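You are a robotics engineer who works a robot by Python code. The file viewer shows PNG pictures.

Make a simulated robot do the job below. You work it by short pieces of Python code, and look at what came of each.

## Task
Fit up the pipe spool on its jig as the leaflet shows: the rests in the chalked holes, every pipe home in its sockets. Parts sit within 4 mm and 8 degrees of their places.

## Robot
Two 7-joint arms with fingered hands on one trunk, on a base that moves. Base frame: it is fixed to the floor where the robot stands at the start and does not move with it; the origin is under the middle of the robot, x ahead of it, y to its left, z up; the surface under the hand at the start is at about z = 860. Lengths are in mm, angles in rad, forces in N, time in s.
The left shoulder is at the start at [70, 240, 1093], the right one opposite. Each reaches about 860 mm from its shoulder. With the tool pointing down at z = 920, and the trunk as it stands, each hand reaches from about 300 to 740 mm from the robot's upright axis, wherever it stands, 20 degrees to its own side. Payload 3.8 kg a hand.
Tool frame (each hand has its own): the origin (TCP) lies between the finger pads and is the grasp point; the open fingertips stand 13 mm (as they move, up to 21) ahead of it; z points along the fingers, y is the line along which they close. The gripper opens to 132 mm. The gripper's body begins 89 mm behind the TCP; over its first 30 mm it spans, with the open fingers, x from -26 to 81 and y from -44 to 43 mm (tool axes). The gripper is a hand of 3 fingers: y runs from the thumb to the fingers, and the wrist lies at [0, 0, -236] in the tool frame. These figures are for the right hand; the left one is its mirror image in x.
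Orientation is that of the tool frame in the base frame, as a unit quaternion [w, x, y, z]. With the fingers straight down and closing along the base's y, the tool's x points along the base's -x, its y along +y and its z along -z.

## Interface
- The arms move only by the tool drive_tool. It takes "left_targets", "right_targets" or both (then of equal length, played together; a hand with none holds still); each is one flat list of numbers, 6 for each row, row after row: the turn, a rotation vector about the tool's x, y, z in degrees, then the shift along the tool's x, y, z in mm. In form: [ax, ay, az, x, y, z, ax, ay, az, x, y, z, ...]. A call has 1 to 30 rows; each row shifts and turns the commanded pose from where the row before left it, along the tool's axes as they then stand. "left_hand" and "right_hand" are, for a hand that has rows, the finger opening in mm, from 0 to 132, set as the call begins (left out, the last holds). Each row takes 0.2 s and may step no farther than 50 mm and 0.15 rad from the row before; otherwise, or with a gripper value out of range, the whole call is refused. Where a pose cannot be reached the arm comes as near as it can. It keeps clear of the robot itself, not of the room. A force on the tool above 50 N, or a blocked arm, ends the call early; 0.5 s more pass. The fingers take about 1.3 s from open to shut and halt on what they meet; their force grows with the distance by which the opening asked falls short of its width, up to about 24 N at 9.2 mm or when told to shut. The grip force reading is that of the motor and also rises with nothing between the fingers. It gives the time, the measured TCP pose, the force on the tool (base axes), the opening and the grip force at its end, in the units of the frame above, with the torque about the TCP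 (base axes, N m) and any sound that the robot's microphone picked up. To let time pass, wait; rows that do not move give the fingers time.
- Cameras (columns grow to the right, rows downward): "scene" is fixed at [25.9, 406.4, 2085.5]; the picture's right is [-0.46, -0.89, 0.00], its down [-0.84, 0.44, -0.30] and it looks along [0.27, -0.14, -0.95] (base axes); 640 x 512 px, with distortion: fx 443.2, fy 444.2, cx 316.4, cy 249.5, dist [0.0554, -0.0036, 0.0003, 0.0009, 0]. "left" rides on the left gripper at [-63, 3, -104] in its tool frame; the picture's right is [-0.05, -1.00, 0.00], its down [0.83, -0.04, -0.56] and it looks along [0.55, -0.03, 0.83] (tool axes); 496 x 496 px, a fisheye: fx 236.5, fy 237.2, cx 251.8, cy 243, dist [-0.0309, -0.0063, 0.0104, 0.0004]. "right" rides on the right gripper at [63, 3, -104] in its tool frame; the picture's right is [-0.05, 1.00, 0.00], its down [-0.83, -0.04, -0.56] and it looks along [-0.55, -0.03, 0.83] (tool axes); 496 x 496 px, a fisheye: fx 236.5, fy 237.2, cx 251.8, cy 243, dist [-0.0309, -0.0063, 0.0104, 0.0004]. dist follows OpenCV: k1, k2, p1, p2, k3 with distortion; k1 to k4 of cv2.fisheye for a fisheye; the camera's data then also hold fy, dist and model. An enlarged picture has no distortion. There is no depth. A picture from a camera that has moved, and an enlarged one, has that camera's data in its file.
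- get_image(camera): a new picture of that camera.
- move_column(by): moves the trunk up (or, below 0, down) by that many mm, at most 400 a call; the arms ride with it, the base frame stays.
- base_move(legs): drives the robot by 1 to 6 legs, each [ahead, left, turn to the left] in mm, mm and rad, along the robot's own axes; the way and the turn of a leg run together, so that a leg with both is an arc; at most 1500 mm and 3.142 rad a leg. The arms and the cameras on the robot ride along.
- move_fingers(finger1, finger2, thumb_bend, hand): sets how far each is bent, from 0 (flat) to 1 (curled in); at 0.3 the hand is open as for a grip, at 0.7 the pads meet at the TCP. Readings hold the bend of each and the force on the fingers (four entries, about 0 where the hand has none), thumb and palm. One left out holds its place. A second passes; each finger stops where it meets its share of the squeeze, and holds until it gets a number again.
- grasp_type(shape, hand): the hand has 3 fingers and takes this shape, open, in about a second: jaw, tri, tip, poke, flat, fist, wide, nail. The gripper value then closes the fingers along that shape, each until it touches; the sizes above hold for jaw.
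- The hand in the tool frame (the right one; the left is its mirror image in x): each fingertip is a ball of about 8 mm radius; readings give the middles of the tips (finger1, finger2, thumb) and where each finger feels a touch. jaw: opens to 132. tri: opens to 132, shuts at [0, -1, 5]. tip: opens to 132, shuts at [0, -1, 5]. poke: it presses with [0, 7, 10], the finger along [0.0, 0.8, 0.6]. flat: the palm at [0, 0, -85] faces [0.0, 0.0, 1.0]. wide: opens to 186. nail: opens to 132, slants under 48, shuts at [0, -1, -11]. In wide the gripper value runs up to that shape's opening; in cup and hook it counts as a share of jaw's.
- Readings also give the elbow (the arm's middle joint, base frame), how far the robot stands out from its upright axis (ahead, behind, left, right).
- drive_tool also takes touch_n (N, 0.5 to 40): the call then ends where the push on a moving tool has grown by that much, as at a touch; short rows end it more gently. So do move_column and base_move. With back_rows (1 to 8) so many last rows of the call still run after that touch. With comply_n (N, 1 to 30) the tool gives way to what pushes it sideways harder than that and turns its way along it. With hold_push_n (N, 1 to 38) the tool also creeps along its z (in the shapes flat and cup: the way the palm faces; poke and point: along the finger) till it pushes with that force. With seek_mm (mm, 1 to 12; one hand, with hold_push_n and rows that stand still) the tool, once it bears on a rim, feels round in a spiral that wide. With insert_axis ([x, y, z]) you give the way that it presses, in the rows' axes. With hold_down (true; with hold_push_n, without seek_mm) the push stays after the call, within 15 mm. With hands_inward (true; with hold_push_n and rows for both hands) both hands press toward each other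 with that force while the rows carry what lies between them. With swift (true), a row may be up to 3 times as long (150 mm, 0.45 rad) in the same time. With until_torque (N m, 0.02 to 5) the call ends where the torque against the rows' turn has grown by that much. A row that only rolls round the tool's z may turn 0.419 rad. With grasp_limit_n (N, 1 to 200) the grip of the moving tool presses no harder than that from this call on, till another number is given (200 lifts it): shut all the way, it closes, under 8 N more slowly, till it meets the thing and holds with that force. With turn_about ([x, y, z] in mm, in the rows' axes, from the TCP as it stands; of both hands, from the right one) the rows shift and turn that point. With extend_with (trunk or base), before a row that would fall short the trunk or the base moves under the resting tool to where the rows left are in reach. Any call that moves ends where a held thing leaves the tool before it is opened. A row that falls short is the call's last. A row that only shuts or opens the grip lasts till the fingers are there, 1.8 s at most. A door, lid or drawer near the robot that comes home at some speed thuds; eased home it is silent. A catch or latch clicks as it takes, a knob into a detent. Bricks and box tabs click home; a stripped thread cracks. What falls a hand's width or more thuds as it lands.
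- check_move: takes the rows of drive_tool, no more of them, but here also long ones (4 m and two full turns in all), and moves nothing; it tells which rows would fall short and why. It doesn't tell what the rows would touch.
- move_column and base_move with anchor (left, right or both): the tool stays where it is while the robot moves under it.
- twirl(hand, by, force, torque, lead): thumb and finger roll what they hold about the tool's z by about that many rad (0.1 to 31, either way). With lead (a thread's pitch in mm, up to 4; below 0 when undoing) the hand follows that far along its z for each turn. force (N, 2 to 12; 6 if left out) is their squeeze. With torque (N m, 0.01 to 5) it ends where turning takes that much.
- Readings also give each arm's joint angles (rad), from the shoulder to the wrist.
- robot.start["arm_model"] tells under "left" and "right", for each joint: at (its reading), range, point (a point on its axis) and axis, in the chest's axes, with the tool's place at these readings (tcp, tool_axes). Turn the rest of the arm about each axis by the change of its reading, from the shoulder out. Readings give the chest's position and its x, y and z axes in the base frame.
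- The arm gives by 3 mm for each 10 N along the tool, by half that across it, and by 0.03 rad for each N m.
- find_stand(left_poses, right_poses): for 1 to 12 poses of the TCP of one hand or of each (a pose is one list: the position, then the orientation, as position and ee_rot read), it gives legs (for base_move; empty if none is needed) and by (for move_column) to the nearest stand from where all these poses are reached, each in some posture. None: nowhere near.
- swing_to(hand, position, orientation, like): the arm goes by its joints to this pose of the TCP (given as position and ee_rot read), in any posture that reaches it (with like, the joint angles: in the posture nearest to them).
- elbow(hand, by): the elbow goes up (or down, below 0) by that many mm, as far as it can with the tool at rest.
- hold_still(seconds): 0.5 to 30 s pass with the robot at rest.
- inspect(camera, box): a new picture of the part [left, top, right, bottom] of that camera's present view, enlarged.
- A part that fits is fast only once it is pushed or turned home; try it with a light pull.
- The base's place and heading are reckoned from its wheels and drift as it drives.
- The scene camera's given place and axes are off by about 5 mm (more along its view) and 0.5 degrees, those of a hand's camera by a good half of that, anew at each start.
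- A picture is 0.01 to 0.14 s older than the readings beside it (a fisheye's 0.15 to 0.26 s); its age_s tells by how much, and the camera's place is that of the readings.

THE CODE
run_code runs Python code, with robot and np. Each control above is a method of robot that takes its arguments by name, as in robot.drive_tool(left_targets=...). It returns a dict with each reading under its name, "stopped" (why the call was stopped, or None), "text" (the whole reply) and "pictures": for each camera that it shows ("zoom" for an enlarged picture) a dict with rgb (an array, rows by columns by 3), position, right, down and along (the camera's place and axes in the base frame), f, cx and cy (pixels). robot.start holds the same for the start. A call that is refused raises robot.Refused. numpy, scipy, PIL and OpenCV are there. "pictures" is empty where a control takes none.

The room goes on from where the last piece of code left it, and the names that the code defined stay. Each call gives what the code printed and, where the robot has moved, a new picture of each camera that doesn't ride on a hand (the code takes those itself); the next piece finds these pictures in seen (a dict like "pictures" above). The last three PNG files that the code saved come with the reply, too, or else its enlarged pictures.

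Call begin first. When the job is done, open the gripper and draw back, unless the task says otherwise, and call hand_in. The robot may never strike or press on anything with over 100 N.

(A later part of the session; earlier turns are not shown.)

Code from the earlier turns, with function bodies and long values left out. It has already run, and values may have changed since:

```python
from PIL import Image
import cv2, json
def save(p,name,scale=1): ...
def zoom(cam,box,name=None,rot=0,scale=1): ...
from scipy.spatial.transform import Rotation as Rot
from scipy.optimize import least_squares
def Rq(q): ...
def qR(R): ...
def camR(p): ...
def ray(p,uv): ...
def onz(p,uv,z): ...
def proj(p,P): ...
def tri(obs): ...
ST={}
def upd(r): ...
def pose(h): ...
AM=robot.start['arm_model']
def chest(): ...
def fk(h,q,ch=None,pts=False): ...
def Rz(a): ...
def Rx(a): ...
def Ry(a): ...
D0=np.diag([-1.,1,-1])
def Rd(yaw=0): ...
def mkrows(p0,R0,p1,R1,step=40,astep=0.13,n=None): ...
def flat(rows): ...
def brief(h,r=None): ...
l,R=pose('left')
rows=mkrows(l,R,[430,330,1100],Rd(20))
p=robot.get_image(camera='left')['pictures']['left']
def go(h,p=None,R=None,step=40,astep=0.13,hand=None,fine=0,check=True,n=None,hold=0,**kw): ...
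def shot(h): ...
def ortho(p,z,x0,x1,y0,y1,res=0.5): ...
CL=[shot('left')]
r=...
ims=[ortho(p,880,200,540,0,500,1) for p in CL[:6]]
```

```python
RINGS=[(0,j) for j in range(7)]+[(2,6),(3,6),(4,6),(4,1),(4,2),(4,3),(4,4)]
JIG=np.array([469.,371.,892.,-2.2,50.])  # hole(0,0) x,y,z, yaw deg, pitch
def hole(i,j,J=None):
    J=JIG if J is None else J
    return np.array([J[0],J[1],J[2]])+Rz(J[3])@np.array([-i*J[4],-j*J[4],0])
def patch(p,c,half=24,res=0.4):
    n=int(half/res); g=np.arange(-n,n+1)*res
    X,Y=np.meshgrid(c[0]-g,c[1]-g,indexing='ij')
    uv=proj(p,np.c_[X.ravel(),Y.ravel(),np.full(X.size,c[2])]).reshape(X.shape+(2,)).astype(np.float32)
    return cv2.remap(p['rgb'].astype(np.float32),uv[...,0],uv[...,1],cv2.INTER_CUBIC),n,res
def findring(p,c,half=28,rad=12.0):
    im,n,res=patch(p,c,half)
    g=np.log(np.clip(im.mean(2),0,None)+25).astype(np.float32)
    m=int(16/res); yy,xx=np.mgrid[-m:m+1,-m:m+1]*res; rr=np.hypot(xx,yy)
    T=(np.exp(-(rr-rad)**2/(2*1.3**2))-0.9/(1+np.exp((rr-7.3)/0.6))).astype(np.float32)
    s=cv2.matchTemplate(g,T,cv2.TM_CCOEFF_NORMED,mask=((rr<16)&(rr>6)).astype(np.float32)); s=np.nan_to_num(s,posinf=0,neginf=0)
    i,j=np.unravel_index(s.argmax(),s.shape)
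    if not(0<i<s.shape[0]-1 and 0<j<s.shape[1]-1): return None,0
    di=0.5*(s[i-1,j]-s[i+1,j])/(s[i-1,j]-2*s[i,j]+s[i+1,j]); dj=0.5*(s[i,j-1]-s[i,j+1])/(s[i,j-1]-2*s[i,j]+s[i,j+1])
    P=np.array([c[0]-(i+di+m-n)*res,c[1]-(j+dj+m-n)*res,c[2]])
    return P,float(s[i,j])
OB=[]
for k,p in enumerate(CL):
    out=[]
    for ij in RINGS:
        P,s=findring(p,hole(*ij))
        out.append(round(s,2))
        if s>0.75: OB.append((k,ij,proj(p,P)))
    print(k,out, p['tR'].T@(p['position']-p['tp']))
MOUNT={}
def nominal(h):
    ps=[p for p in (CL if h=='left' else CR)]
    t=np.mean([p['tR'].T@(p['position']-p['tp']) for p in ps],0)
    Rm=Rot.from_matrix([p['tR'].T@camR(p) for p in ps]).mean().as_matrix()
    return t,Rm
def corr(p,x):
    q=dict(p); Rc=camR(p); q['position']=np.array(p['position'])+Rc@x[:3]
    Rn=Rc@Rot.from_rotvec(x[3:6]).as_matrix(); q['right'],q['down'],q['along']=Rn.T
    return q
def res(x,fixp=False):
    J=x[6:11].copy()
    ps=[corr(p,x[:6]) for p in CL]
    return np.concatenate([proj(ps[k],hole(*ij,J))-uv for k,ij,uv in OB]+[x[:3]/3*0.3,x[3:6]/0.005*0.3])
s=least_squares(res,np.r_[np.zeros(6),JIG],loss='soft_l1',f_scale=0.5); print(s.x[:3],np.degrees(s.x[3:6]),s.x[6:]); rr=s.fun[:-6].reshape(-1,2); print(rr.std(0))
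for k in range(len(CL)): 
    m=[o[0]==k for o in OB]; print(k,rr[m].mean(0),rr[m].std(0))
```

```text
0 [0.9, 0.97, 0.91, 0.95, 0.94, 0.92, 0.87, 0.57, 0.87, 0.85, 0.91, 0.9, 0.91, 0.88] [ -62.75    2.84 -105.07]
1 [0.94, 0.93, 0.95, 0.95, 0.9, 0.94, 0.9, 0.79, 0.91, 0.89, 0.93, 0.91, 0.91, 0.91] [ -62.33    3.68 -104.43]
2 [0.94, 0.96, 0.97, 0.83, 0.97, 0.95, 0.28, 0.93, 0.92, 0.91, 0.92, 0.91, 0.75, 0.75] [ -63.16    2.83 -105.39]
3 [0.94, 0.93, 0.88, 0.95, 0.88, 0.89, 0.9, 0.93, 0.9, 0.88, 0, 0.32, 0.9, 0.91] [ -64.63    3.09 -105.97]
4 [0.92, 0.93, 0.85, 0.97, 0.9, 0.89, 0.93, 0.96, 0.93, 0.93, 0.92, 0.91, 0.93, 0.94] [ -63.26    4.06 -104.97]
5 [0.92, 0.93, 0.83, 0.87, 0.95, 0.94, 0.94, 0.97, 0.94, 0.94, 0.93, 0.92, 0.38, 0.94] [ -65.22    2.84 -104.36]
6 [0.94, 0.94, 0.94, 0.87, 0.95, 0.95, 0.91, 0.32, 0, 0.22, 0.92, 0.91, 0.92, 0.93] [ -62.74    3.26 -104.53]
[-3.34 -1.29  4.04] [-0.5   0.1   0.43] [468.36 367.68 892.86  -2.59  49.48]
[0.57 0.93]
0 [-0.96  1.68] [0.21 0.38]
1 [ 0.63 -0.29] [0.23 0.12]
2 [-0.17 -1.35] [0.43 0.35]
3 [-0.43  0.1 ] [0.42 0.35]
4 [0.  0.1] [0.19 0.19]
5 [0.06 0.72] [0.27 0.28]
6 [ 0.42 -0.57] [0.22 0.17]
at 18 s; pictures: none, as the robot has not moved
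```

```python
t0,Rm0=nominal('left')
print(t0,Rm0.round(4))
for p in CL: print(np.degrees(Rot.from_matrix(Rm0.T@p['tR'].T@camR(p)).as_rotvec()), p['age_s'])
def pnp(p,obs,J):
    f=lambda x: np.concatenate([proj(corr(p,x),hole(*ij,J))-uv for ij,uv in obs])
    s=least_squares(f,np.zeros(6),loss='soft_l1',f_scale=0.3); return s.x,s.fun.std()
J=np.array([468.4,367.7,891,-2.59,50])
for k,p in enumerate(CL):
    x,e=pnp(p,[(ij,uv) for kk,ij,uv in OB if kk==k],J); q=corr(p,x)
    print(k,'vs cam',x[:3],np.degrees(x[3:]),round(e,2),' world d',q['position']-p['position'],'| vs tcp',p['tR'].T@(q['position']-p['tp']),np.degrees(Rot.from_matrix(Rm0.T@p['tR'].T@camR(q)).as_rotvec()))
for i in range(3):
    r=upd(robot.hold_still(seconds=0.5)); p=shot('left'); print(ST['left_position'],ST['left_ee_rot'],ST['left_joint angles'],p['position'],p['along'].round(4).tolist())
```

```text
[ -63.44    3.23 -104.96] [[-0.05  0.83  0.55]
 [-1.   -0.04 -0.03]
 [-0.   -0.55  0.83]]
[ 0.07 -0.02 -0.17] 0.219
[ 0.03 -0.02  0.02] 0.197
[-0.19 -0.03  0.12] 0.199
[ 0.09 -0.03  0.03] 0.219
[0.04 0.1  0.09] 0.206
[ 0.02 -0.06 -0.15] 0.209
[-0.06  0.05  0.06] 0.211
0 vs cam [-3.52  1.46  4.64] [-0.56 -0.04  0.43] 0.04  world d [-4.86  1.77 -3.04] | vs tcp [ -58.78    6.15 -102.02] [-0.48 -0.05  0.26]
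1 vs cam [-0.45 -0.01  2.57] [-0.28 -0.01  0.35] 0.06  world d [-1.43  0.38 -2.15] | vs tcp [ -60.89    4.05 -102.28] [-0.25 -0.03  0.37]
2 vs cam [-2.62 -0.99  2.21] [-0.2   0.07  0.3 ] 0.09  world d [ 1.05  2.43 -2.4 ] | vs tcp [ -62.63    5.42 -103.  ] [-0.39  0.05  0.42]
3 vs cam [-2.43  1.41  4.68] [-0.13  0.11  0.25] 0.08  world d [-4.5   0.01 -3.1 ] | vs tcp [ -60.74    5.32 -102.85] [-0.04  0.08  0.28]
4 vs cam [-1.53 -0.56  3.21] [-0.14 -0.06  0.33] 0.1  world d [ 1.46  1.4  -2.98] | vs tcp [ -61.87    5.51 -101.99] [-0.09  0.04  0.43]
5 vs cam [-1.98  0.81  3.45] [-0.15  0.13  0.42] 0.08  world d [ 1.24  3.24 -2.11] | vs tcp [ -62.53    4.68 -101.94] [-0.13  0.07  0.26]
6 vs cam [-1.56  0.62  2.74] [-0.17  0.07  0.41] 0.06  world d [-1.09  1.46 -2.65] | vs tcp [ -60.62    4.71 -102.59] [-0.24  0.12  0.47]
[381.0, 249.9, 1028.5] [0.218, 0.002, 0.976, 0.001] [-0.175, 2.061, 1.11, 2.421, -1.37, 1.368, -0.34] [ 393.4  252.7 1149.8] [-0.1481, -0.0263, -0.9886]
[381.0, 249.9, 1028.5] [0.218, 0.002, 0.976, 0.001] [-0.175, 2.061, 1.11, 2.421, -1.37, 1.368, -0.34] [ 393.4  252.7 1149.8] [-0.1481, -0.0263, -0.9886]
[381.0, 249.9, 1028.5] [0.218, 0.002, 0.976, 0.001] [-0.175, 2.061, 1.11, 2.421, -1.37, 1.368, -0.34] [ 393.4  252.7 1149.8] [-0.1481, -0.0262, -0.9886]
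at 19 s; pictures: scene
```

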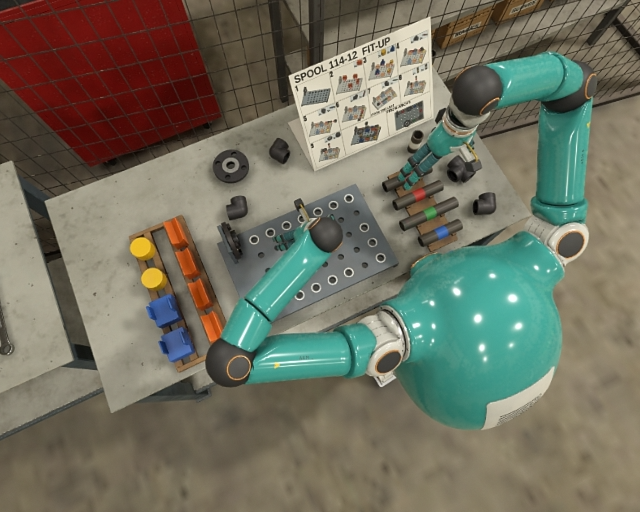

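```python
def T(R,t):
    M=np.eye(4);M[:3,:3]=R;M[:3,3]=t;return M
inv=np.linalg.inv
def withT(p,M):
    q=dict(p); q['position']=M[:3,3].copy(); q['right'],q['down'],q['along']=M[:3,:3].T.copy(); return q
def camT(p): return T(camR(p),p['position'])
def JT(J=None):
    J=JIG if J is None else J
    return T(Rz(J[3]),J[:3])
def hj(i,j): return np.array([-50.*i,-50.*j,0])
def dT(x): return T(Rot.from_rotvec(x[3:6]).as_matrix(),x[:3])
def solve_cam(p,obs,M0):
    P=np.array([o[0] for o in obs]); U=np.array([o[1] for o in obs])
    f=lambda x: (proj(withT(p,M0@dT(x)),P)-U).ravel()
    s=least_squares(f,np.zeros(6),loss='soft_l1',f_scale=0.2,x_scale=[1,1,1,.005,.005,.005]); return M0@dT(s.x),s.fun.std()
JIG=np.array([468.4,367.7,891,-2.59,50])
HE={'left':[]}
for k,p in enumerate(CL):
    M,e=solve_cam(p,[(hj(*ij),uv) for kk,ij,uv in OB if kk==k],inv(JT())@camT(p))
    HE['left'].append((0,M,T(p['tR'],p['tp']),camT(p)))
NOM={'left':T(Rm0,t0)}
def handeye(freep=False):
    hs=list(HE); 
    def f(x):
        out=[]; J=T(Rz(x[3]),x[:3]); sc=x[4] if freep else 1
        for n,h in enumerate(hs):
            X=NOM[h]@dT(x[5+6*n:11+6*n])
            for _,M,Tt,Tc in HE[h]:
                M=M.copy(); M[:3,3]*=sc
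                for meas in (Tt,Tc@inv(NOM[h])):
                    E=inv(meas)@J@M@inv(X)
                    out+=list(E[:3,3]/0.8)+list(Rot.from_matrix(E[:3,:3]).as_rotvec()/0.0025)
            out+=list(x[5+6*n:8+6*n]/3)+list(x[8+6*n:11+6*n]/0.005)
        return np.array(out+[(x[4]-1)*10])
    s=least_squares(f,np.r_[JIG[:4],1,np.zeros(6*len(hs))]); sd=np.sqrt(np.diag(inv(s.jac.T@s.jac)))
    print('J',s.x[:5].round(3).tolist(),'sd',sd[:5].round(3).tolist(),'rms',s.fun.std())
    for n,h in enumerate(hs):
        MOUNT[h]=NOM[h]@dT(s.x[5+6*n:11+6*n]); print(h,MOUNT[h][:3,3],np.degrees(s.x[8+6*n:11+6*n]),'sd',sd[5+6*n:8+6*n])
    return s.x
handeye(True); x=handeye(); JIG[:4]=x[:4]
r=go('left',[420,400,1100],Rd(0)); 
r=go('left',[450,590,1060],Rd(0)); print(brief('left',r),ST['left_joint angles'])
upd(robot.hold_still(seconds=0.5)); A1=shot('left'); save(A1,'a.png',2)
```

```text
J [468.825, 369.059, 891.398, -2.499, 1.0] sd [0.483, 0.557, 1.135, 0.138, 0.004] rms 0.8240729312796493
left [ -61.33    6.29 -102.61] [-0.23  0.08  0.27] sd [0.37 0.65 1.13]
J [468.847, 369.095, 891.361, -2.499, 1.0] sd [0.41, 0.37, 1.046, 0.138, 0.1] rms 0.824127269922488
left [ -61.35    6.29 -102.67] [-0.23  0.08  0.27] sd [0.37 0.64 0.89]
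left p=[ 447.6  589.1 1059.4] z=[ 0.    0.01 -1.  ] yaw=0.2 F=[-0.5, -0.1, -0.1] T=[-0.01, -0.03, 0.0] w=131.8 gf=0.1 [-0.415, 2.107, 0.901, 1.052, -1.197, 1.758, -1.735]
at 23 s; pictures: scene, a.png
```

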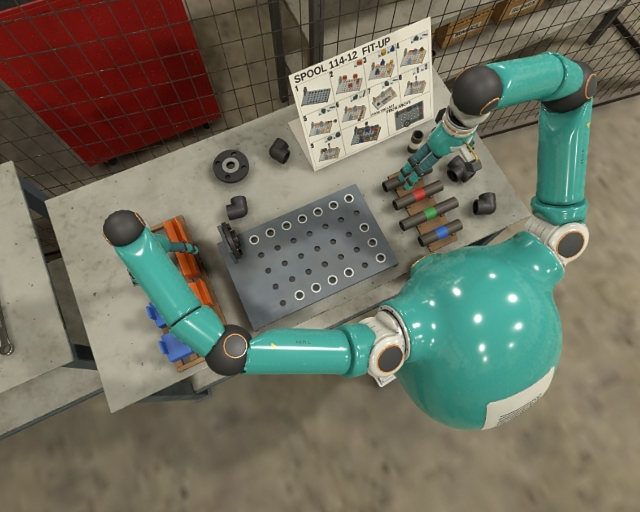

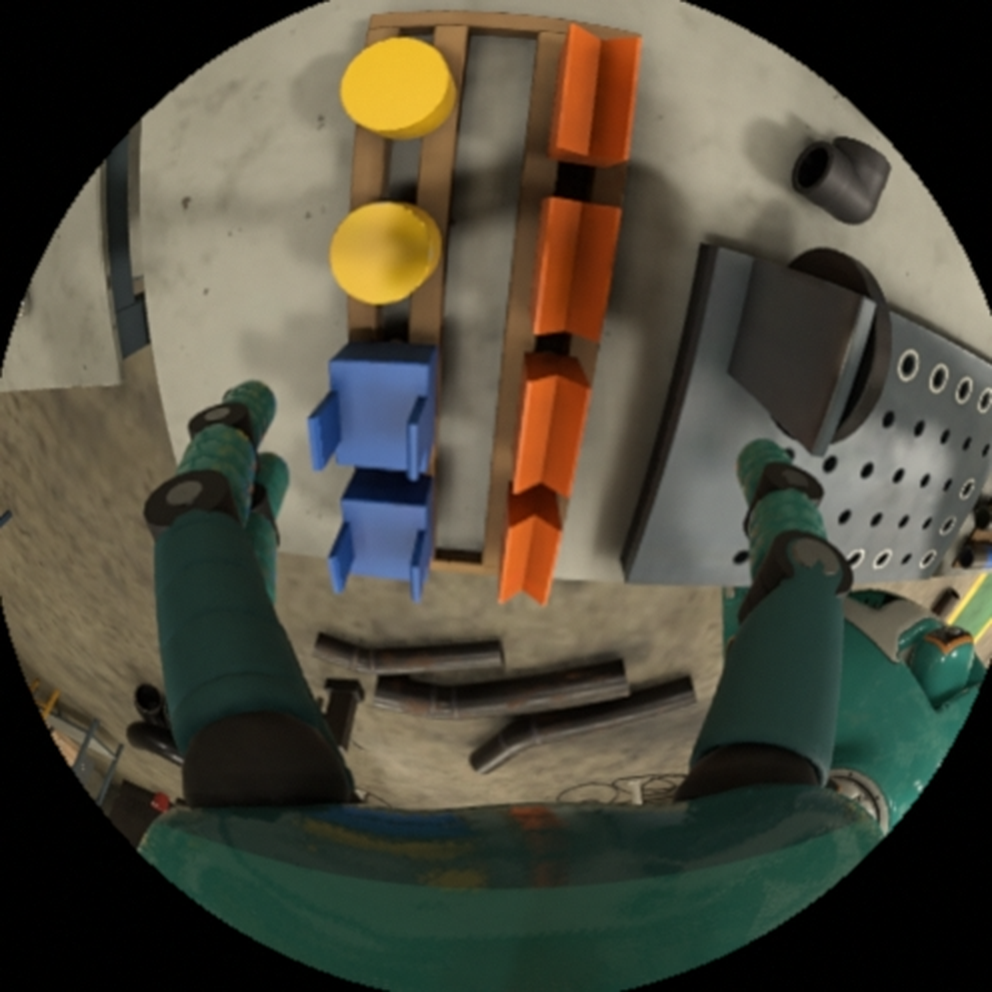

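```python
def fixp(p):
    h=p['h']; A=T(p['tR'],p['tp']); B=camT(p)@inv(NOM[h])
    Rm=Rot.from_matrix([A[:3,:3],B[:3,:3]]).mean().as_matrix(); Tt=T(Rm,(A[:3,3]+B[:3,3])/2)
    q=withT(p,Tt@MOUNT[h]); q['raw']=camT(p); q['Tt']=Tt; return q
def cam(h):
    upd(robot.hold_still(seconds=0.5))
    return fixp(shot(h))
def zm(p,box=None,P=None,half=40,name=None,scale=2,rot=0):
    if P is not None:
        u,v=proj(p,P); W=p['rgb'].shape[1];H=p['rgb'].shape[0]
        u=np.clip(u,half,W-half);v=np.clip(v,half,H-half)
        box=[u-half,v-half,u+half,v+half]
    z=dict(robot.inspect(camera=p['h'],box=[int(round(b)) for b in box])['pictures']['zoom'])
    q=withT(z,camT(p)@inv(p['raw'])@camT(z)); q['h']=p['h']
    if name: save(q,name,scale)
    return q
def mark(p,pts=(),lines=(),name='a.png',scale=2,grid=0,ret=False):
    im=cv2.resize(p['rgb'].astype(np.uint8),None,fx=scale,fy=scale,interpolation=cv2.INTER_CUBIC)
    cv_=lambda uv:(int(round(((uv[0]+.5)*scale-.5)*16)),int(round(((uv[1]+.5)*scale-.5)*16)))
    for P in pts:
        uv=proj(p,P); cv2.circle(im,cv_(uv),3*16,(0,255,0),1,cv2.LINE_AA,4)
    for L in lines:
        L=np.array(L,float); 
        for a,b in zip(L[:-1],L[1:]):
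            uv=proj(p,a+(b-a)*np.linspace(0,1,6)[:,None])
            if np.abs(uv).max()>5000: continue
            for c,d in zip(uv[:-1],uv[1:]): cv2.line(im,cv_(c),cv_(d),(0,255,0),1,cv2.LINE_AA,4)
    if ret: return im
    Image.fromarray(im).save(name)
def px(u,v,s=2): return ((u+.5)/s-.5,(v+.5)/s-.5)
A1=fixp(A1)
Z1=zm(A1,[140,80,330,270],name='a.png')
r=go('left',[400,520,1040],Rd(-70)); print(brief('left',r),ST['left_joint angles'])
A2=cam('left'); save(A2,'b.png',2)
Z2=zm(A2,P=[420,620,920],half=90,name='c.png')
print({k:v for k,v in Z2.items() if k!='rgb'})
```

```text
left p=[ 402.2  522.4 1040.1] z=[ 0.  0. -1.] yaw=-70.2 F=[-0.4, 1.2, 0.2] T=[0.01, 0.04, 0.0] w=131.8 gf=0.1 [-0.342, 1.883, 1.03, 1.545, -1.29, 1.82, -2.62]
{'position': array([ 428.94,  466.91, 1143.11]), 'right': array([-0.92, -0.39,  0.  ]), 'down': array([-0.32,  0.76,  0.56]), 'along': array([-0.22,  0.52, -0.83]), 'f': 536.3, 'cx': 379.9, 'cy': 260.4, 'age_s': 0.22, 'h': 'left'}
at 26 s; pictures: scene, a.png, b.png, c.png
```

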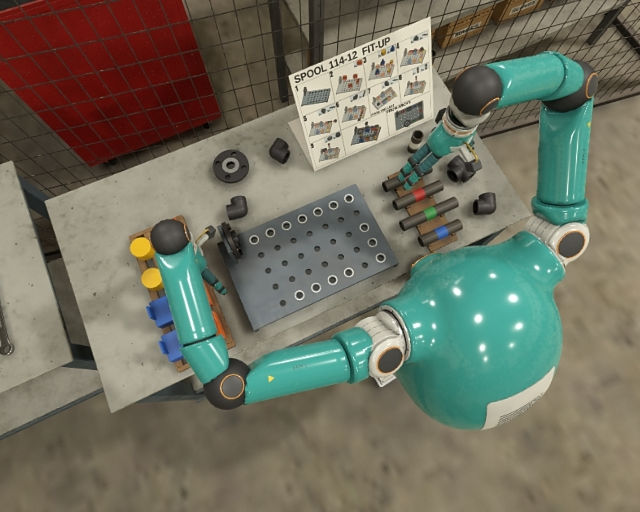

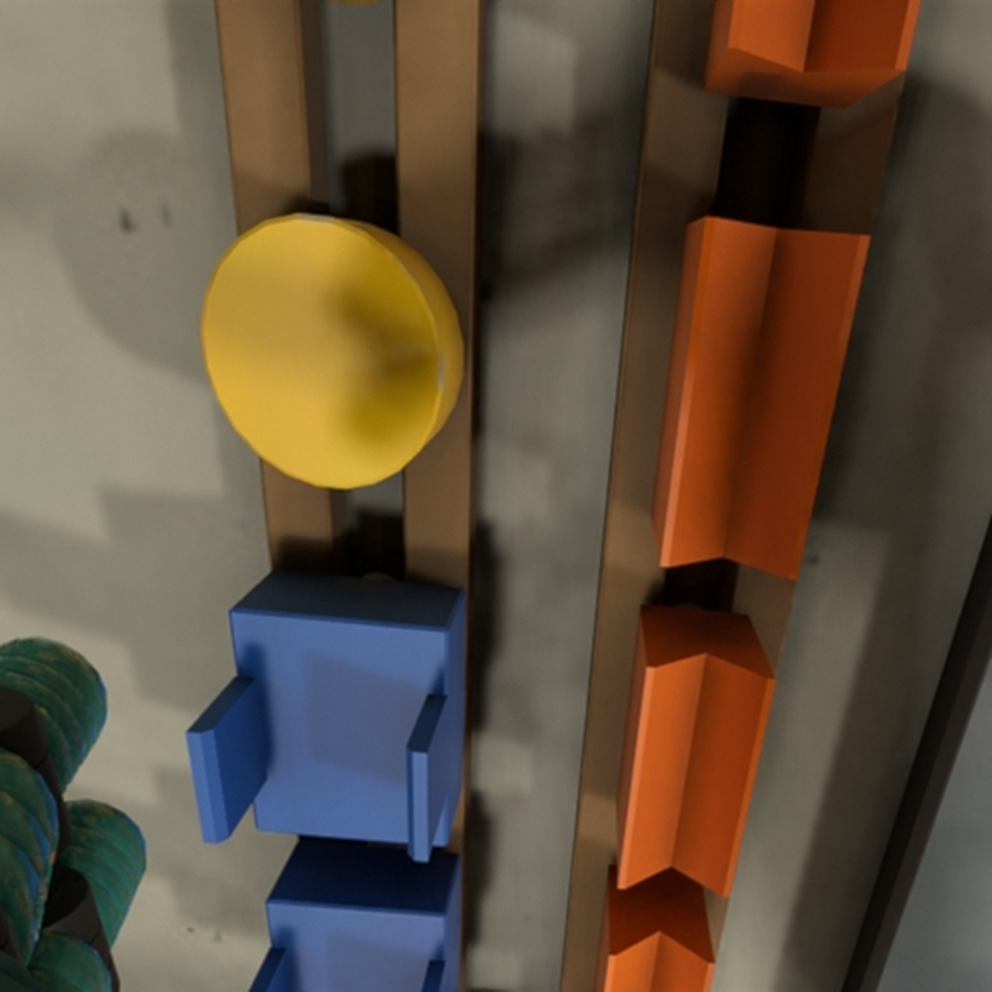

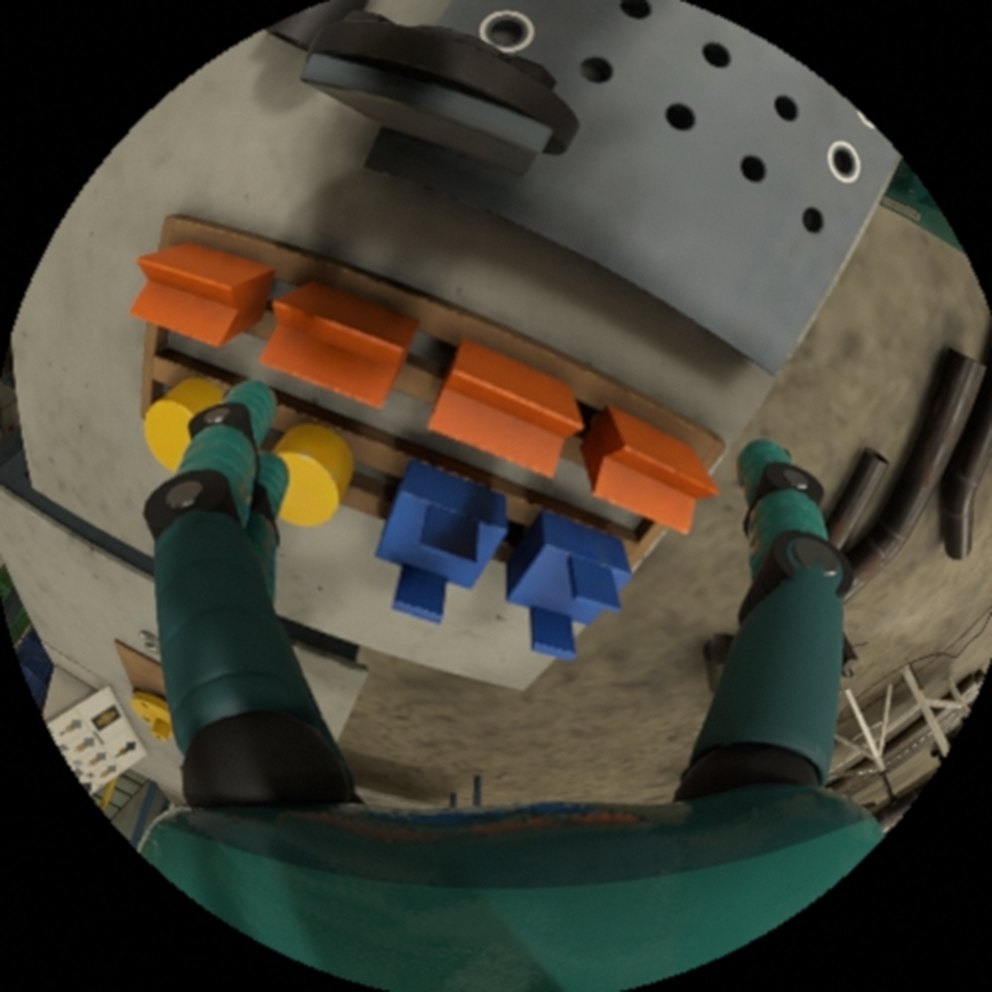

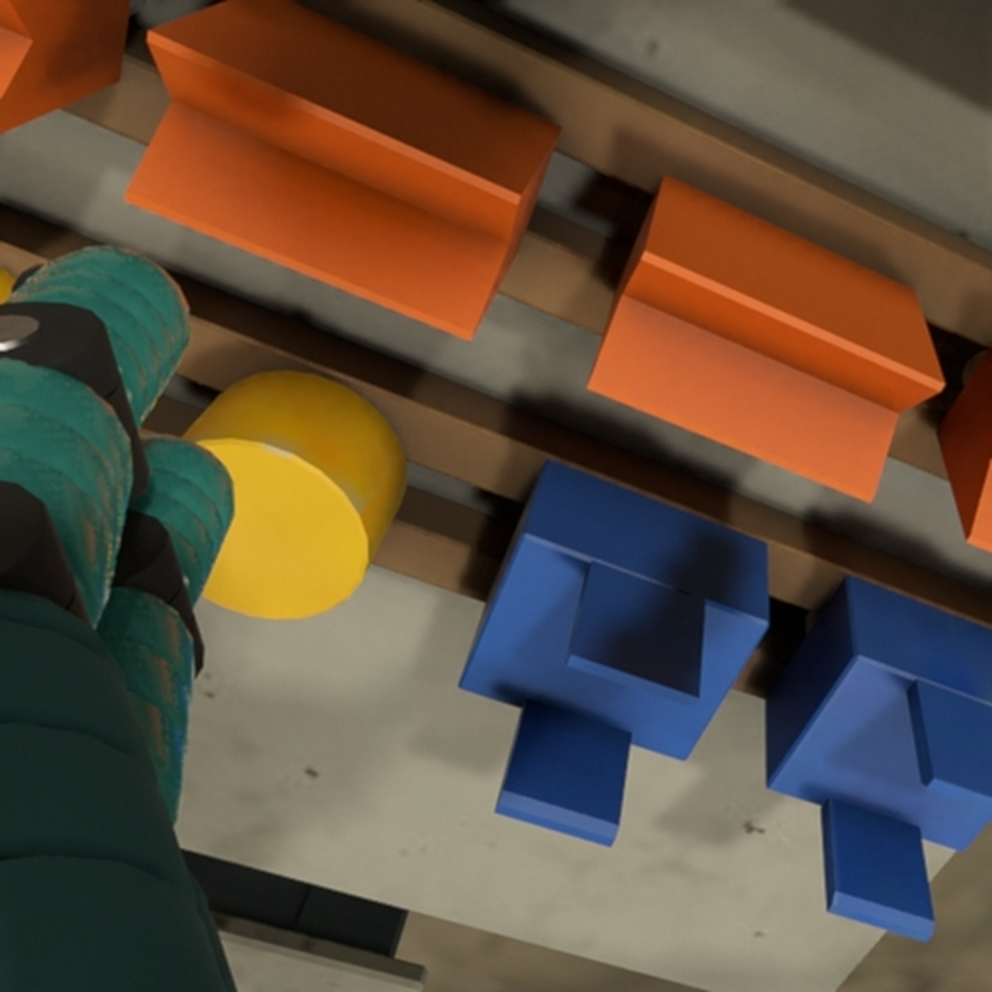

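```python
def t2(a,b,pa=None,pb=None):
    P,e=tri([(pa,px(*a)),(pb,px(*b))]); return P,round(e[0]*2,2)
for n,a,b in [('o2 FL',(704,217),(126,202)),('o2 FR',(869,236),(148,32)),('o2 NL',(660,566),(471,340)),('o2 NR',(795,578),(519,196)),('o2 VF',(777,229),(174,100)),('o2 VN',(723,558),(501,238)),
 ('o3 FL',(647,668),(588,388)),('o3 FR',(775,678),(643,251)),('o3 NL',(618,888),(872,501)),('o3 NR',(727,896),(944,385)),('o3 VF',(705,655),(626,292)),('o3 VN',(673,866),(899,412)),('o3 botFR',(749,616),(665,176)),
 ('b FL',(230,611),(459,686)),('b FR',(448,629),(524,533)),('b NL',(257,829),(684,760)),('b NR',(446,845),(768,619)),('b botFR',(462,590),(548,461)),('tabL FL',(187,731),(496,811)),('tabL NL',(205,842),(611,846)),('tabR FL',(408,752),(568,665)),('tabR NL',(410,860),(699,697)),('ytop',(322,351),(268,528))]:
    print(n,*t2(a,b,Z1,Z2))
print(onz(Z1,[px(202,340),px(442,365),px(315,215),px(335,488)],922))
```

```text
o2 FL [516.75 574.68 935.34] 0.41
o2 FR [515.38 540.97 935.93] 0.46
o2 NL [447.61 577.3  935.47] 0.71
o2 NR [446.52 544.1  935.45] 0.76
o2 VF [515.99 557.43 920.5 ] 0.35
o2 VN [447.86 559.8  922.02] 2.95
o3 FL [421.66 578.4  935.68] 0.57
o3 FR [420.8  545.04 935.79] 0.6
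o3 NL [352.08 581.4  934.83] 0.73
o3 NR [351.03 548.42 935.03] 0.6
o3 VF [420.32 561.55 919.51] 1.14
o3 VN [352.29 563.99 921.58] 0.77
o3 botFR [420.18 544.9  884.03] 0.41
b FL [425.99 689.18 920.62] 1.06
b FR [423.76 631.7  920.41] 0.28
b NL [357.89 692.54 920.37] 0.53
b NR [355.23 634.77 919.52] 1.45
b botFR [423.34 632.56 883.55] 0.51
tabL FL [407.7  690.55 957.47] 0.03
tabL NL [376.39 691.63 958.03] 0.33
tabR FL [404.89 637.13 956.58] 0.79
tabR NL [371.57 638.9  952.94] 2.52
ytop [486.14 660.67 912.92] 1.75
[[488.43 684.84 922.  ]
 [486.3  630.56 922.  ]
 [513.08 656.46 922.  ]
 [458.22 657.97 922.  ]]
at 26 s; pictures: none, as the robot has not moved
```

```python
CR=[]
for pp,RR in [([340,60,1150],Rd(40)),([370,120,1060],Rd(90)),([330,170,1040],Rd(45)),([380,200,1030],Rd(110)),([330,180,1040],Rd(10)),([380,160,1040],Rx(25)@Rd(90)),([380,200,1030],Ry(-25)@Rd(60))]:
    try:
        r=go('right',pp,RR); print(brief('right',r), ST['right_joint angles']); upd(robot.hold_still(seconds=0.5)); CR.append(shot('right'))
    except RuntimeError as e: print(e)
t0,Rm0=nominal('right'); NOM['right']=T(Rm0,t0); MOUNT['right']=NOM['right'].copy(); print(t0)
def jigpnp(p,JM=None,thr=0.8,verbose=True,half=28):
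    # returns camera pose in the jig frame
    JM=JT() if JM is None else JM
    M=inv(JM)@camT(p)
    for it in range(2):
        q=withT(p,M); obs=[]
        for ij in RINGS:
            c=(hj(*ij)-M[:3,3])@M[:3,:3]
            if c[2]/np.linalg.norm(c)<0.55: continue
            P,s=findring(q,hj(*ij),half if it==0 else 20)
            if s>thr: obs.append((hj(*ij),proj(q,P)))
        if len(obs)<4: return None,len(obs)
        M,e=solve_cam(p,obs,M)
    if verbose: print('pnp',len(obs),round(e,3))
    return M,len(obs)
HE['right']=[]
for p in CR:
    M,n=jigpnp(p)
    if n>=7: HE['right'].append((0,M,T(p['tR'],p['tp']),camT(p)))
x=handeye()
save(CR[1],'a.png',2)
```

```text
right p=[ 341.    59.3 1149.1] z=[-0. -0. -1.] yaw=40.0 F=[0.0, 0.5, -0.4] T=[-0.02, 0.02, 0.02] w=132.1 gf=0.0 [2.512, 0.62, -1.134, 1.602, 2.159, -1.812, -0.592]
right p=[ 370.6  120.4 1060.8] z=[-0. -0. -1.] yaw=90.3 F=[0.2, 0.8, 0.3] T=[0.0, -0.01, 0.0] w=132.1 gf=0.0 [2.323, 0.401, -1.124, 1.513, 1.901, -1.773, -1.457]
right p=[ 328.3  169.9 1037.6] z=[ 0.01 -0.01 -1.  ] yaw=44.6 F=[0.3, -1.3, -0.2] T=[-0.01, -0.04, -0.03] w=132.1 gf=0.0 [2.442, 0.279, -1.237, 1.466, 1.97, -1.642, -0.592]
right p=[ 380.9  200.  1032.4] z=[-0.  0. -1.] yaw=110.0 F=[-0.7, -0.3, 0.8] T=[-0.03, -0.06, 0.02] w=132.1 gf=0.0 [2.353, 0.148, -1.169, 1.178, 1.815, -1.735, -1.911]
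right p=[ 329.7  179.8 1037.7] z=[ 0. -0. -1.] yaw=9.9 F=[0.1, 0.3, 0.5] T=[0.02, -0.02, 0.02] w=132.1 gf=0.0 [2.473, 0.262, -1.293, 1.426, 2.009, -1.595, -0.019]
right p=[ 378.4  160.6 1040.5] z=[-0.    0.42 -0.91] yaw=90.2 F=[0.8, -0.9, 0.3] T=[0.0, -0.02, -0.01] w=132.1 gf=0.0 [2.147, 0.55, -1.079, 1.754, 1.754, -1.349, -1.419]
right p=[ 379.8  199.7 1029.7] z=[ 0.42  0.   -0.91] yaw=57.4 F=[0.4, -0.2, 0.5] T=[-0.02, -0.06, -0.02] w=132.1 gf=0.0 [2.508, 0.192, -1.332, 1.506, 1.611, -1.609, -0.759]
[  62.4     2.25 -104.99]
pnp 12 0.067
pnp 14 0.075
pnp 13 0.077
pnp 14 0.077
pnp 13 0.077
pnp 11 0.089
pnp 11 0.098
J [468.43, 369.102, 892.033, -2.432, 1.0] sd [0.331, 0.292, 0.711, 0.092, 0.1] rms 0.7511900454068219
left [ -61.23    6.27 -103.35] [-0.23  0.11  0.22] sd [0.32 0.45 0.64]
right [  60.47    4.04 -105.78] [-0.19  0.24  0.02] sd [0.39 0.52 0.59]
at 45 s; pictures: scene, a.png
```

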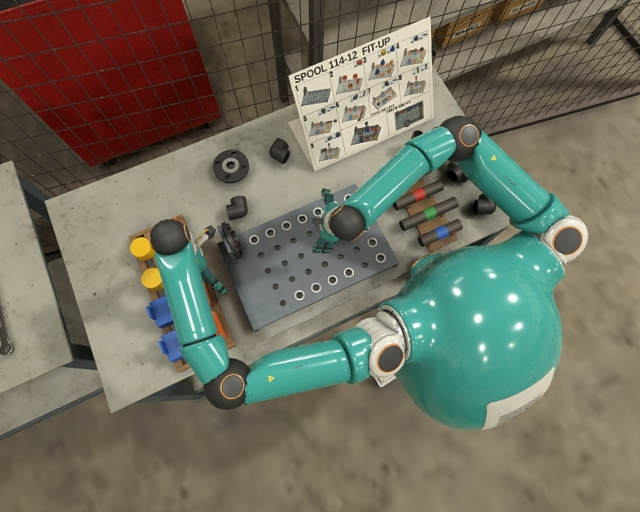

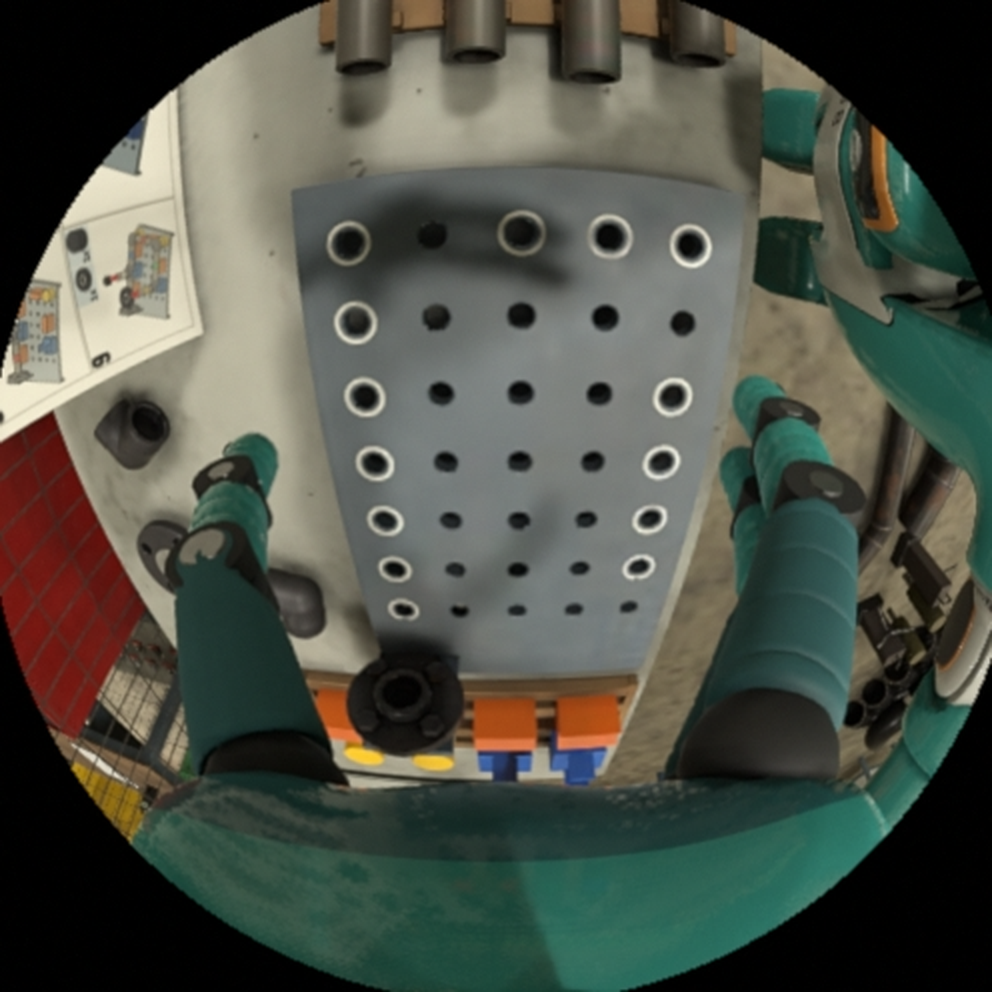

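```python
JIG[:4]=x[:4]
def camj(h,verbose=True):
    p=cam(h); M,n=jigpnp(p,verbose=verbose)
    if M is None: print('no jig',n); return p
    q=withT(p,JT()@M); q['Tj']=camT(q)@inv(MOUNT[h]); q['n']=n
    if verbose: print('vis-read',q['Tj'][:3,3]-q['Tt'][:3,3],np.degrees(Rot.from_matrix(q['Tj'][:3,:3]@q['Tt'][:3,:3].T).as_rotvec()))
    return q
r=go('right',[450,200,1000],Rx(20)@Rd(90)); print(brief('right',r), ST['right_joint angles'])
F1=camj('right'); FZ1=zm(F1,P=[472,440,952],half=50,name='a.png')
r=go('right',[420,270,1040],Rd(60)); print(brief('right',r), ST['right_joint angles'])
F2=camj('right'); FZ2=zm(F2,P=[472,440,952],half=55,name='b.png')
```

```text
right p=[ 453.5  199.4 1001.1] z=[ 0.    0.35 -0.94] yaw=90.3 F=[-0.5, -0.7, -0.3] T=[-0.04, -0.04, 0.02] w=132.1 gf=0.1 [2.164, 0.363, -1.182, 1.333, 1.751, -1.374, -1.689]
pnp 8 0.128
vis-read [-0.75  0.34  0.27] [0.12 0.03 0.02]
Traceback (most recent call last):
  File "code14", line 11, in <module>
    r=go('right',[420,270,1040],Rd(60)); print(brief('right',r), ST['right_joint angles'])
  File "code7", line 9, in go
    raise RuntimeError('not reachable: '+c['text'])
RuntimeError: not reachable: right hand would fall short: row 5 (row 5: the arm is stretched; short by 4.0 mm and 0.017 rad; no clear posture reaches the last pose from here; it does with the base 71.0 mm ahead and 71.0 to the left; it does with the tool turned by [0.227, -0.14, 0.0] rad about the base axes; with extend_with the robot looks for a place from which the rows are in reach)
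right fingertips at the last pose, as now bent (base frame): [[349.0, 298.0, 1034.0], [361.0, 318.0, 1034.0], [483.0, 233.0, 1035.0]]
at 47 s; pictures: scene, a.png
```

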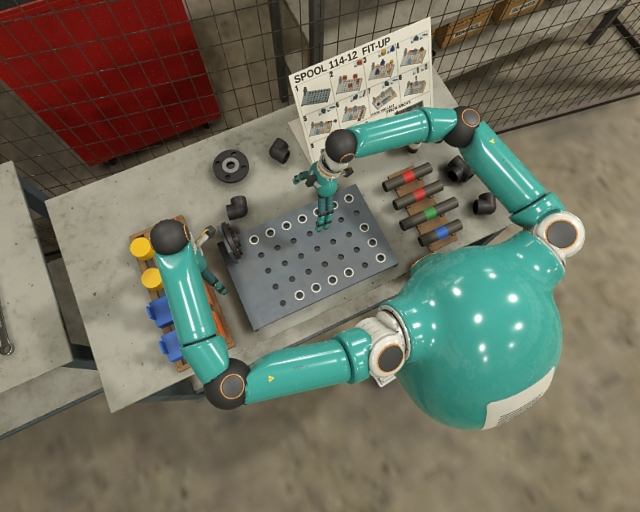

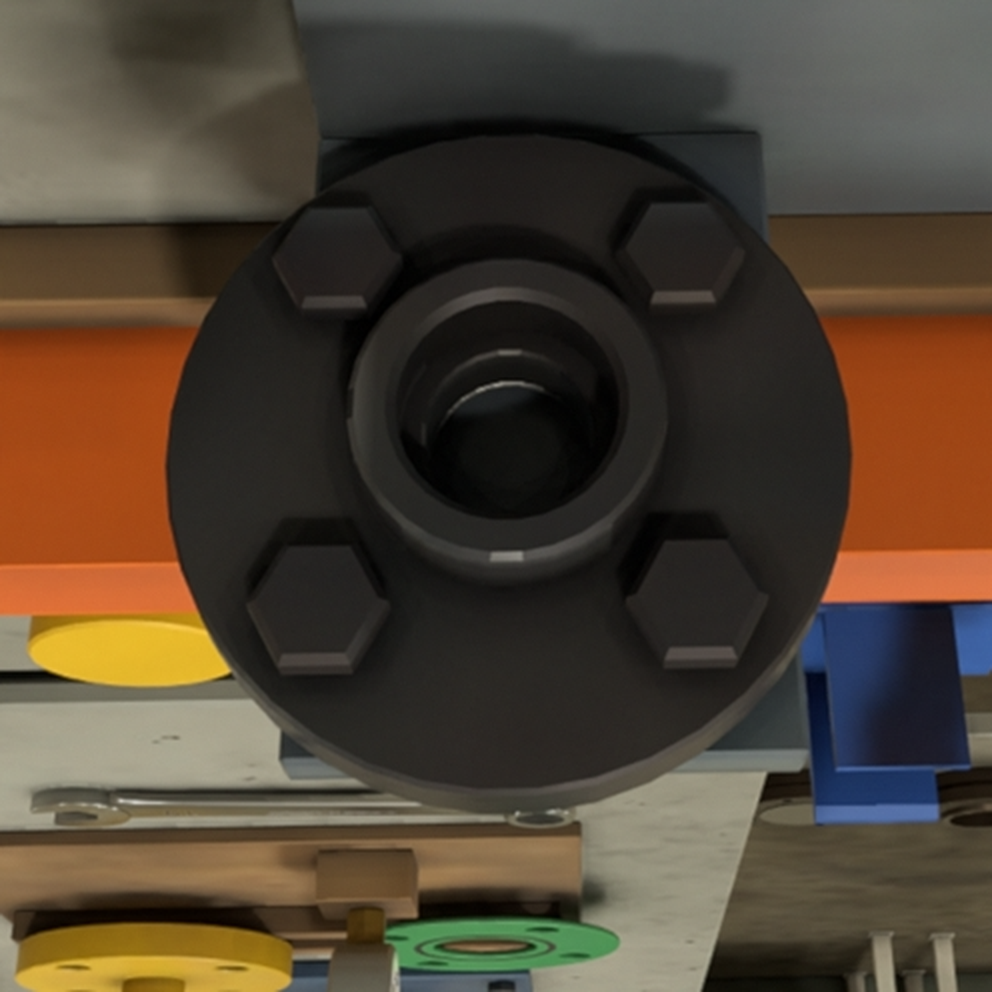

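```python
def toJ(P): 
    return (np.array(P,float)-JIG[:3])@Rz(JIG[3])
def frJ(P): return np.array(P,float)@Rz(JIG[3]).T+JIG[:3]
def inJ(p): return withT(p,inv(JT())@camT(p))
def onpl(p,uv,P0,n):
    v=ray(p,uv); o=np.array(p['position'],float); n=np.array(n,float)
    P=o+v*(((np.array(P0)-o)@n)/(v@n))[:,None]
    return P if len(P)>1 else P[0]
q=inJ(FZ1); print(q['position'])
for y in (45,50,55,60):
    P=onpl(q,[px(399,410),px(619,410),px(509,300),px(509,519),px(351,420),px(667,420),px(508,352),px(508,380)],[0,y,0],[0,1,0]); print(y,'x',P[[0,1,4,5],0],'z',P[[2,3,6,7],2])
print(onz(q,[px(320,138),px(760,132)],0))
r=go('right',[380,50,1080],Rd(45)); r=go('right',[300,-130,1060],Rd(0)); print(brief('right',r), ST['right_joint angles'])
B1=cam('right'); save(B1,'a.png',2)
r=go('right',[380,-180,1080],Rd(-70)); print(brief('right',r), ST['right_joint angles'])
B2=cam('right'); save(B2,'b.png',2)
```

```text
[  -8.32 -263.62  186.78]
45 x [ 16.35 -17.8   23.72 -25.19] z [43.72 79.4  52.61 57.29]
50 x [ 16.74 -17.96  24.24 -25.46] z [41.41 77.66 50.44 55.19]
55 x [ 17.14 -18.11  24.76 -25.73] z [39.09 75.92 48.27 53.09]
60 x [ 17.54 -18.26  25.28 -26.01] z [36.77 74.18 46.09 51.  ]
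[[ 34.29  69.23   0.  ]
 [-45.86  69.41   0.  ]]
right p=[ 300.4 -130.5 1058.5] z=[ 0.  0. -1.] yaw=-0.0 F=[-0.3, 0.1, -0.4] T=[-0.01, 0.0, -0.03] w=132.1 gf=0.2 [2.374, 1.278, -1.215, 2.318, 2.224, -1.607, 0.038]
right p=[ 380.4 -180.  1080. ] z=[-0.  0. -1.] yaw=-69.9 F=[-0.8, -0.2, 0.3] T=[0.0, -0.01, 0.0] w=132.1 gf=0.0 [2.45, 1.391, -1.429, 2.079, 2.162, -1.674, 0.89]
at 53 s; pictures: scene, a.png, b.png
```

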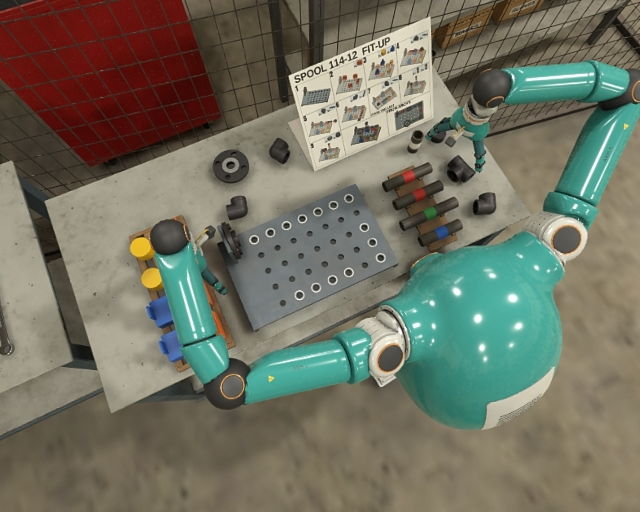

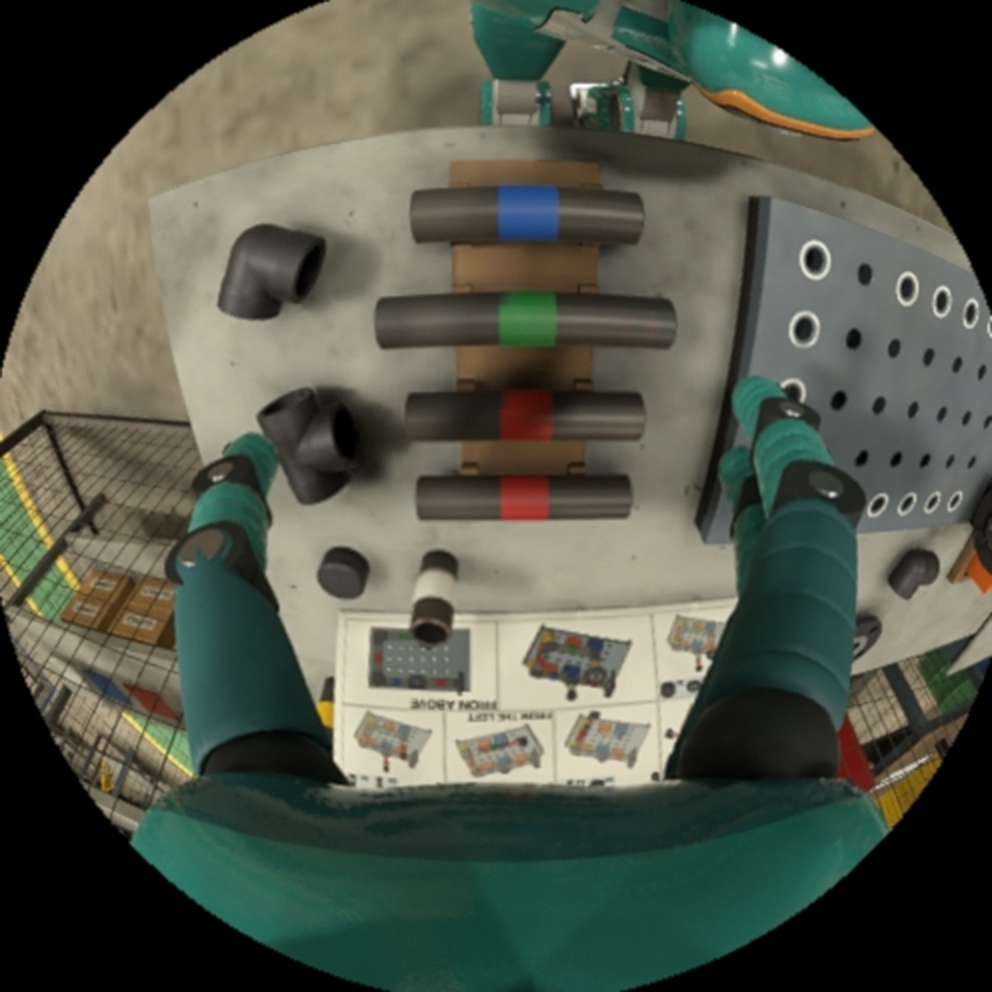

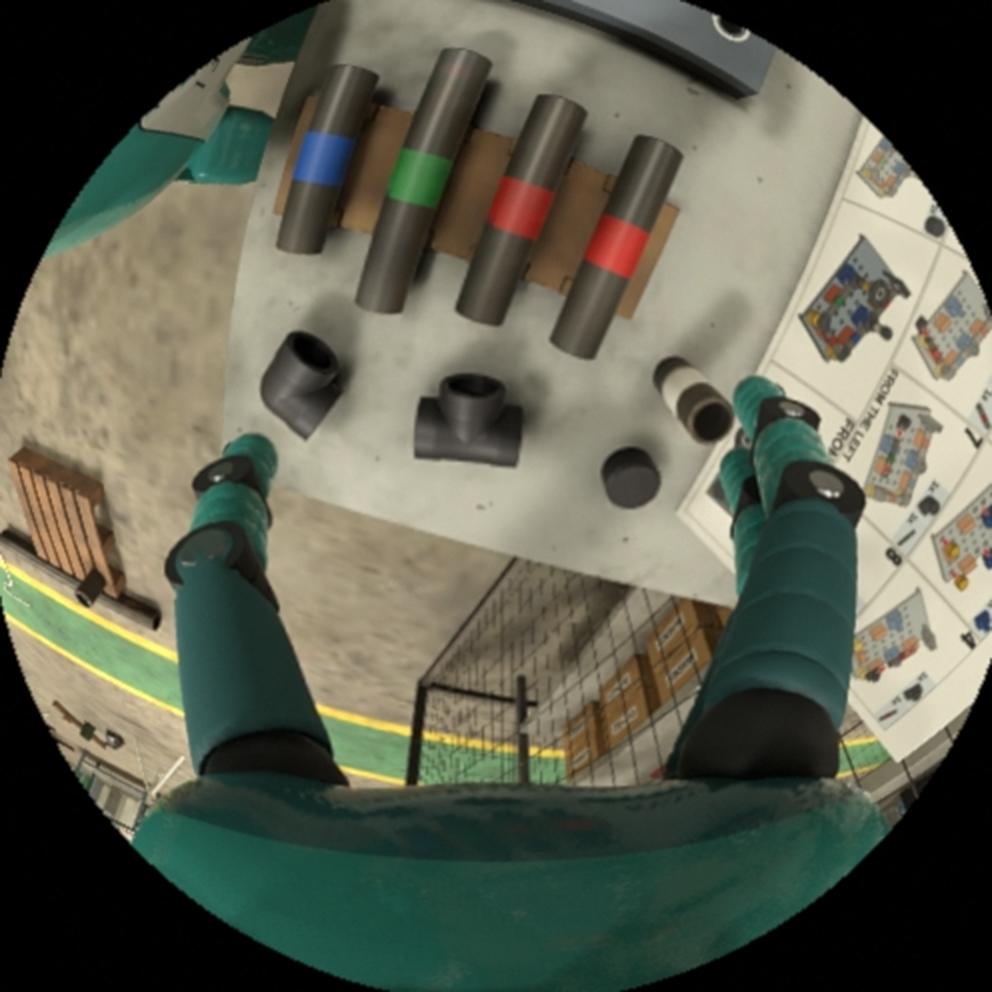

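```python
BZ2=zm(B2,[120,150,280,250],name='a.png'); BZ2b=zm(B2,[130,15,350,185],name='b.png')
a,e=tri([(B1,px(527,415)),(B2,px(522,208))]); print(a,e)
a,e=tri([(B1,px(528,319)),(B2,px(420,178))]); print(a,e)
a,e=tri([(B1,px(431,628)),(B2,px(710,419))]); print('white top',a,e)
a,e=tri([(B1,px(341,577)),(B2,px(631,481))]); print('cap top',a,e)
for z in (885,890,895):
  print(z,[round(float(np.linalg.norm(np.diff(onz(B1,[px(*a),px(*b)],z),axis=0))),1) for a,b in [((414,240),(637,243)),((379,346),(671,346)),((408,440),(642,438)),((418,519),(629,517)),((527,293),(527,347))]])
```

```text
[ 375.63 -116.05  878.72] [0.44636831026662926, 0.4463683102666386]
[ 309.31 -113.69  881.95] [0.49186041697437344, 0.49186041697438404]
white top [ 526.51 -195.54  930.69] [0.020896626043566683, 0.020896626043517434]
cap top [ 523.67 -284.14  875.46] [0.5248417029595902, 0.5248417029594639]
885 [129.5, 183.7, 159.9, 160.3, 34.1]
890 [127.2, 180.4, 157.0, 157.5, 33.5]
895 [124.9, 177.1, 154.1, 154.6, 32.9]
at 53 s; pictures: a.png, b.png
```

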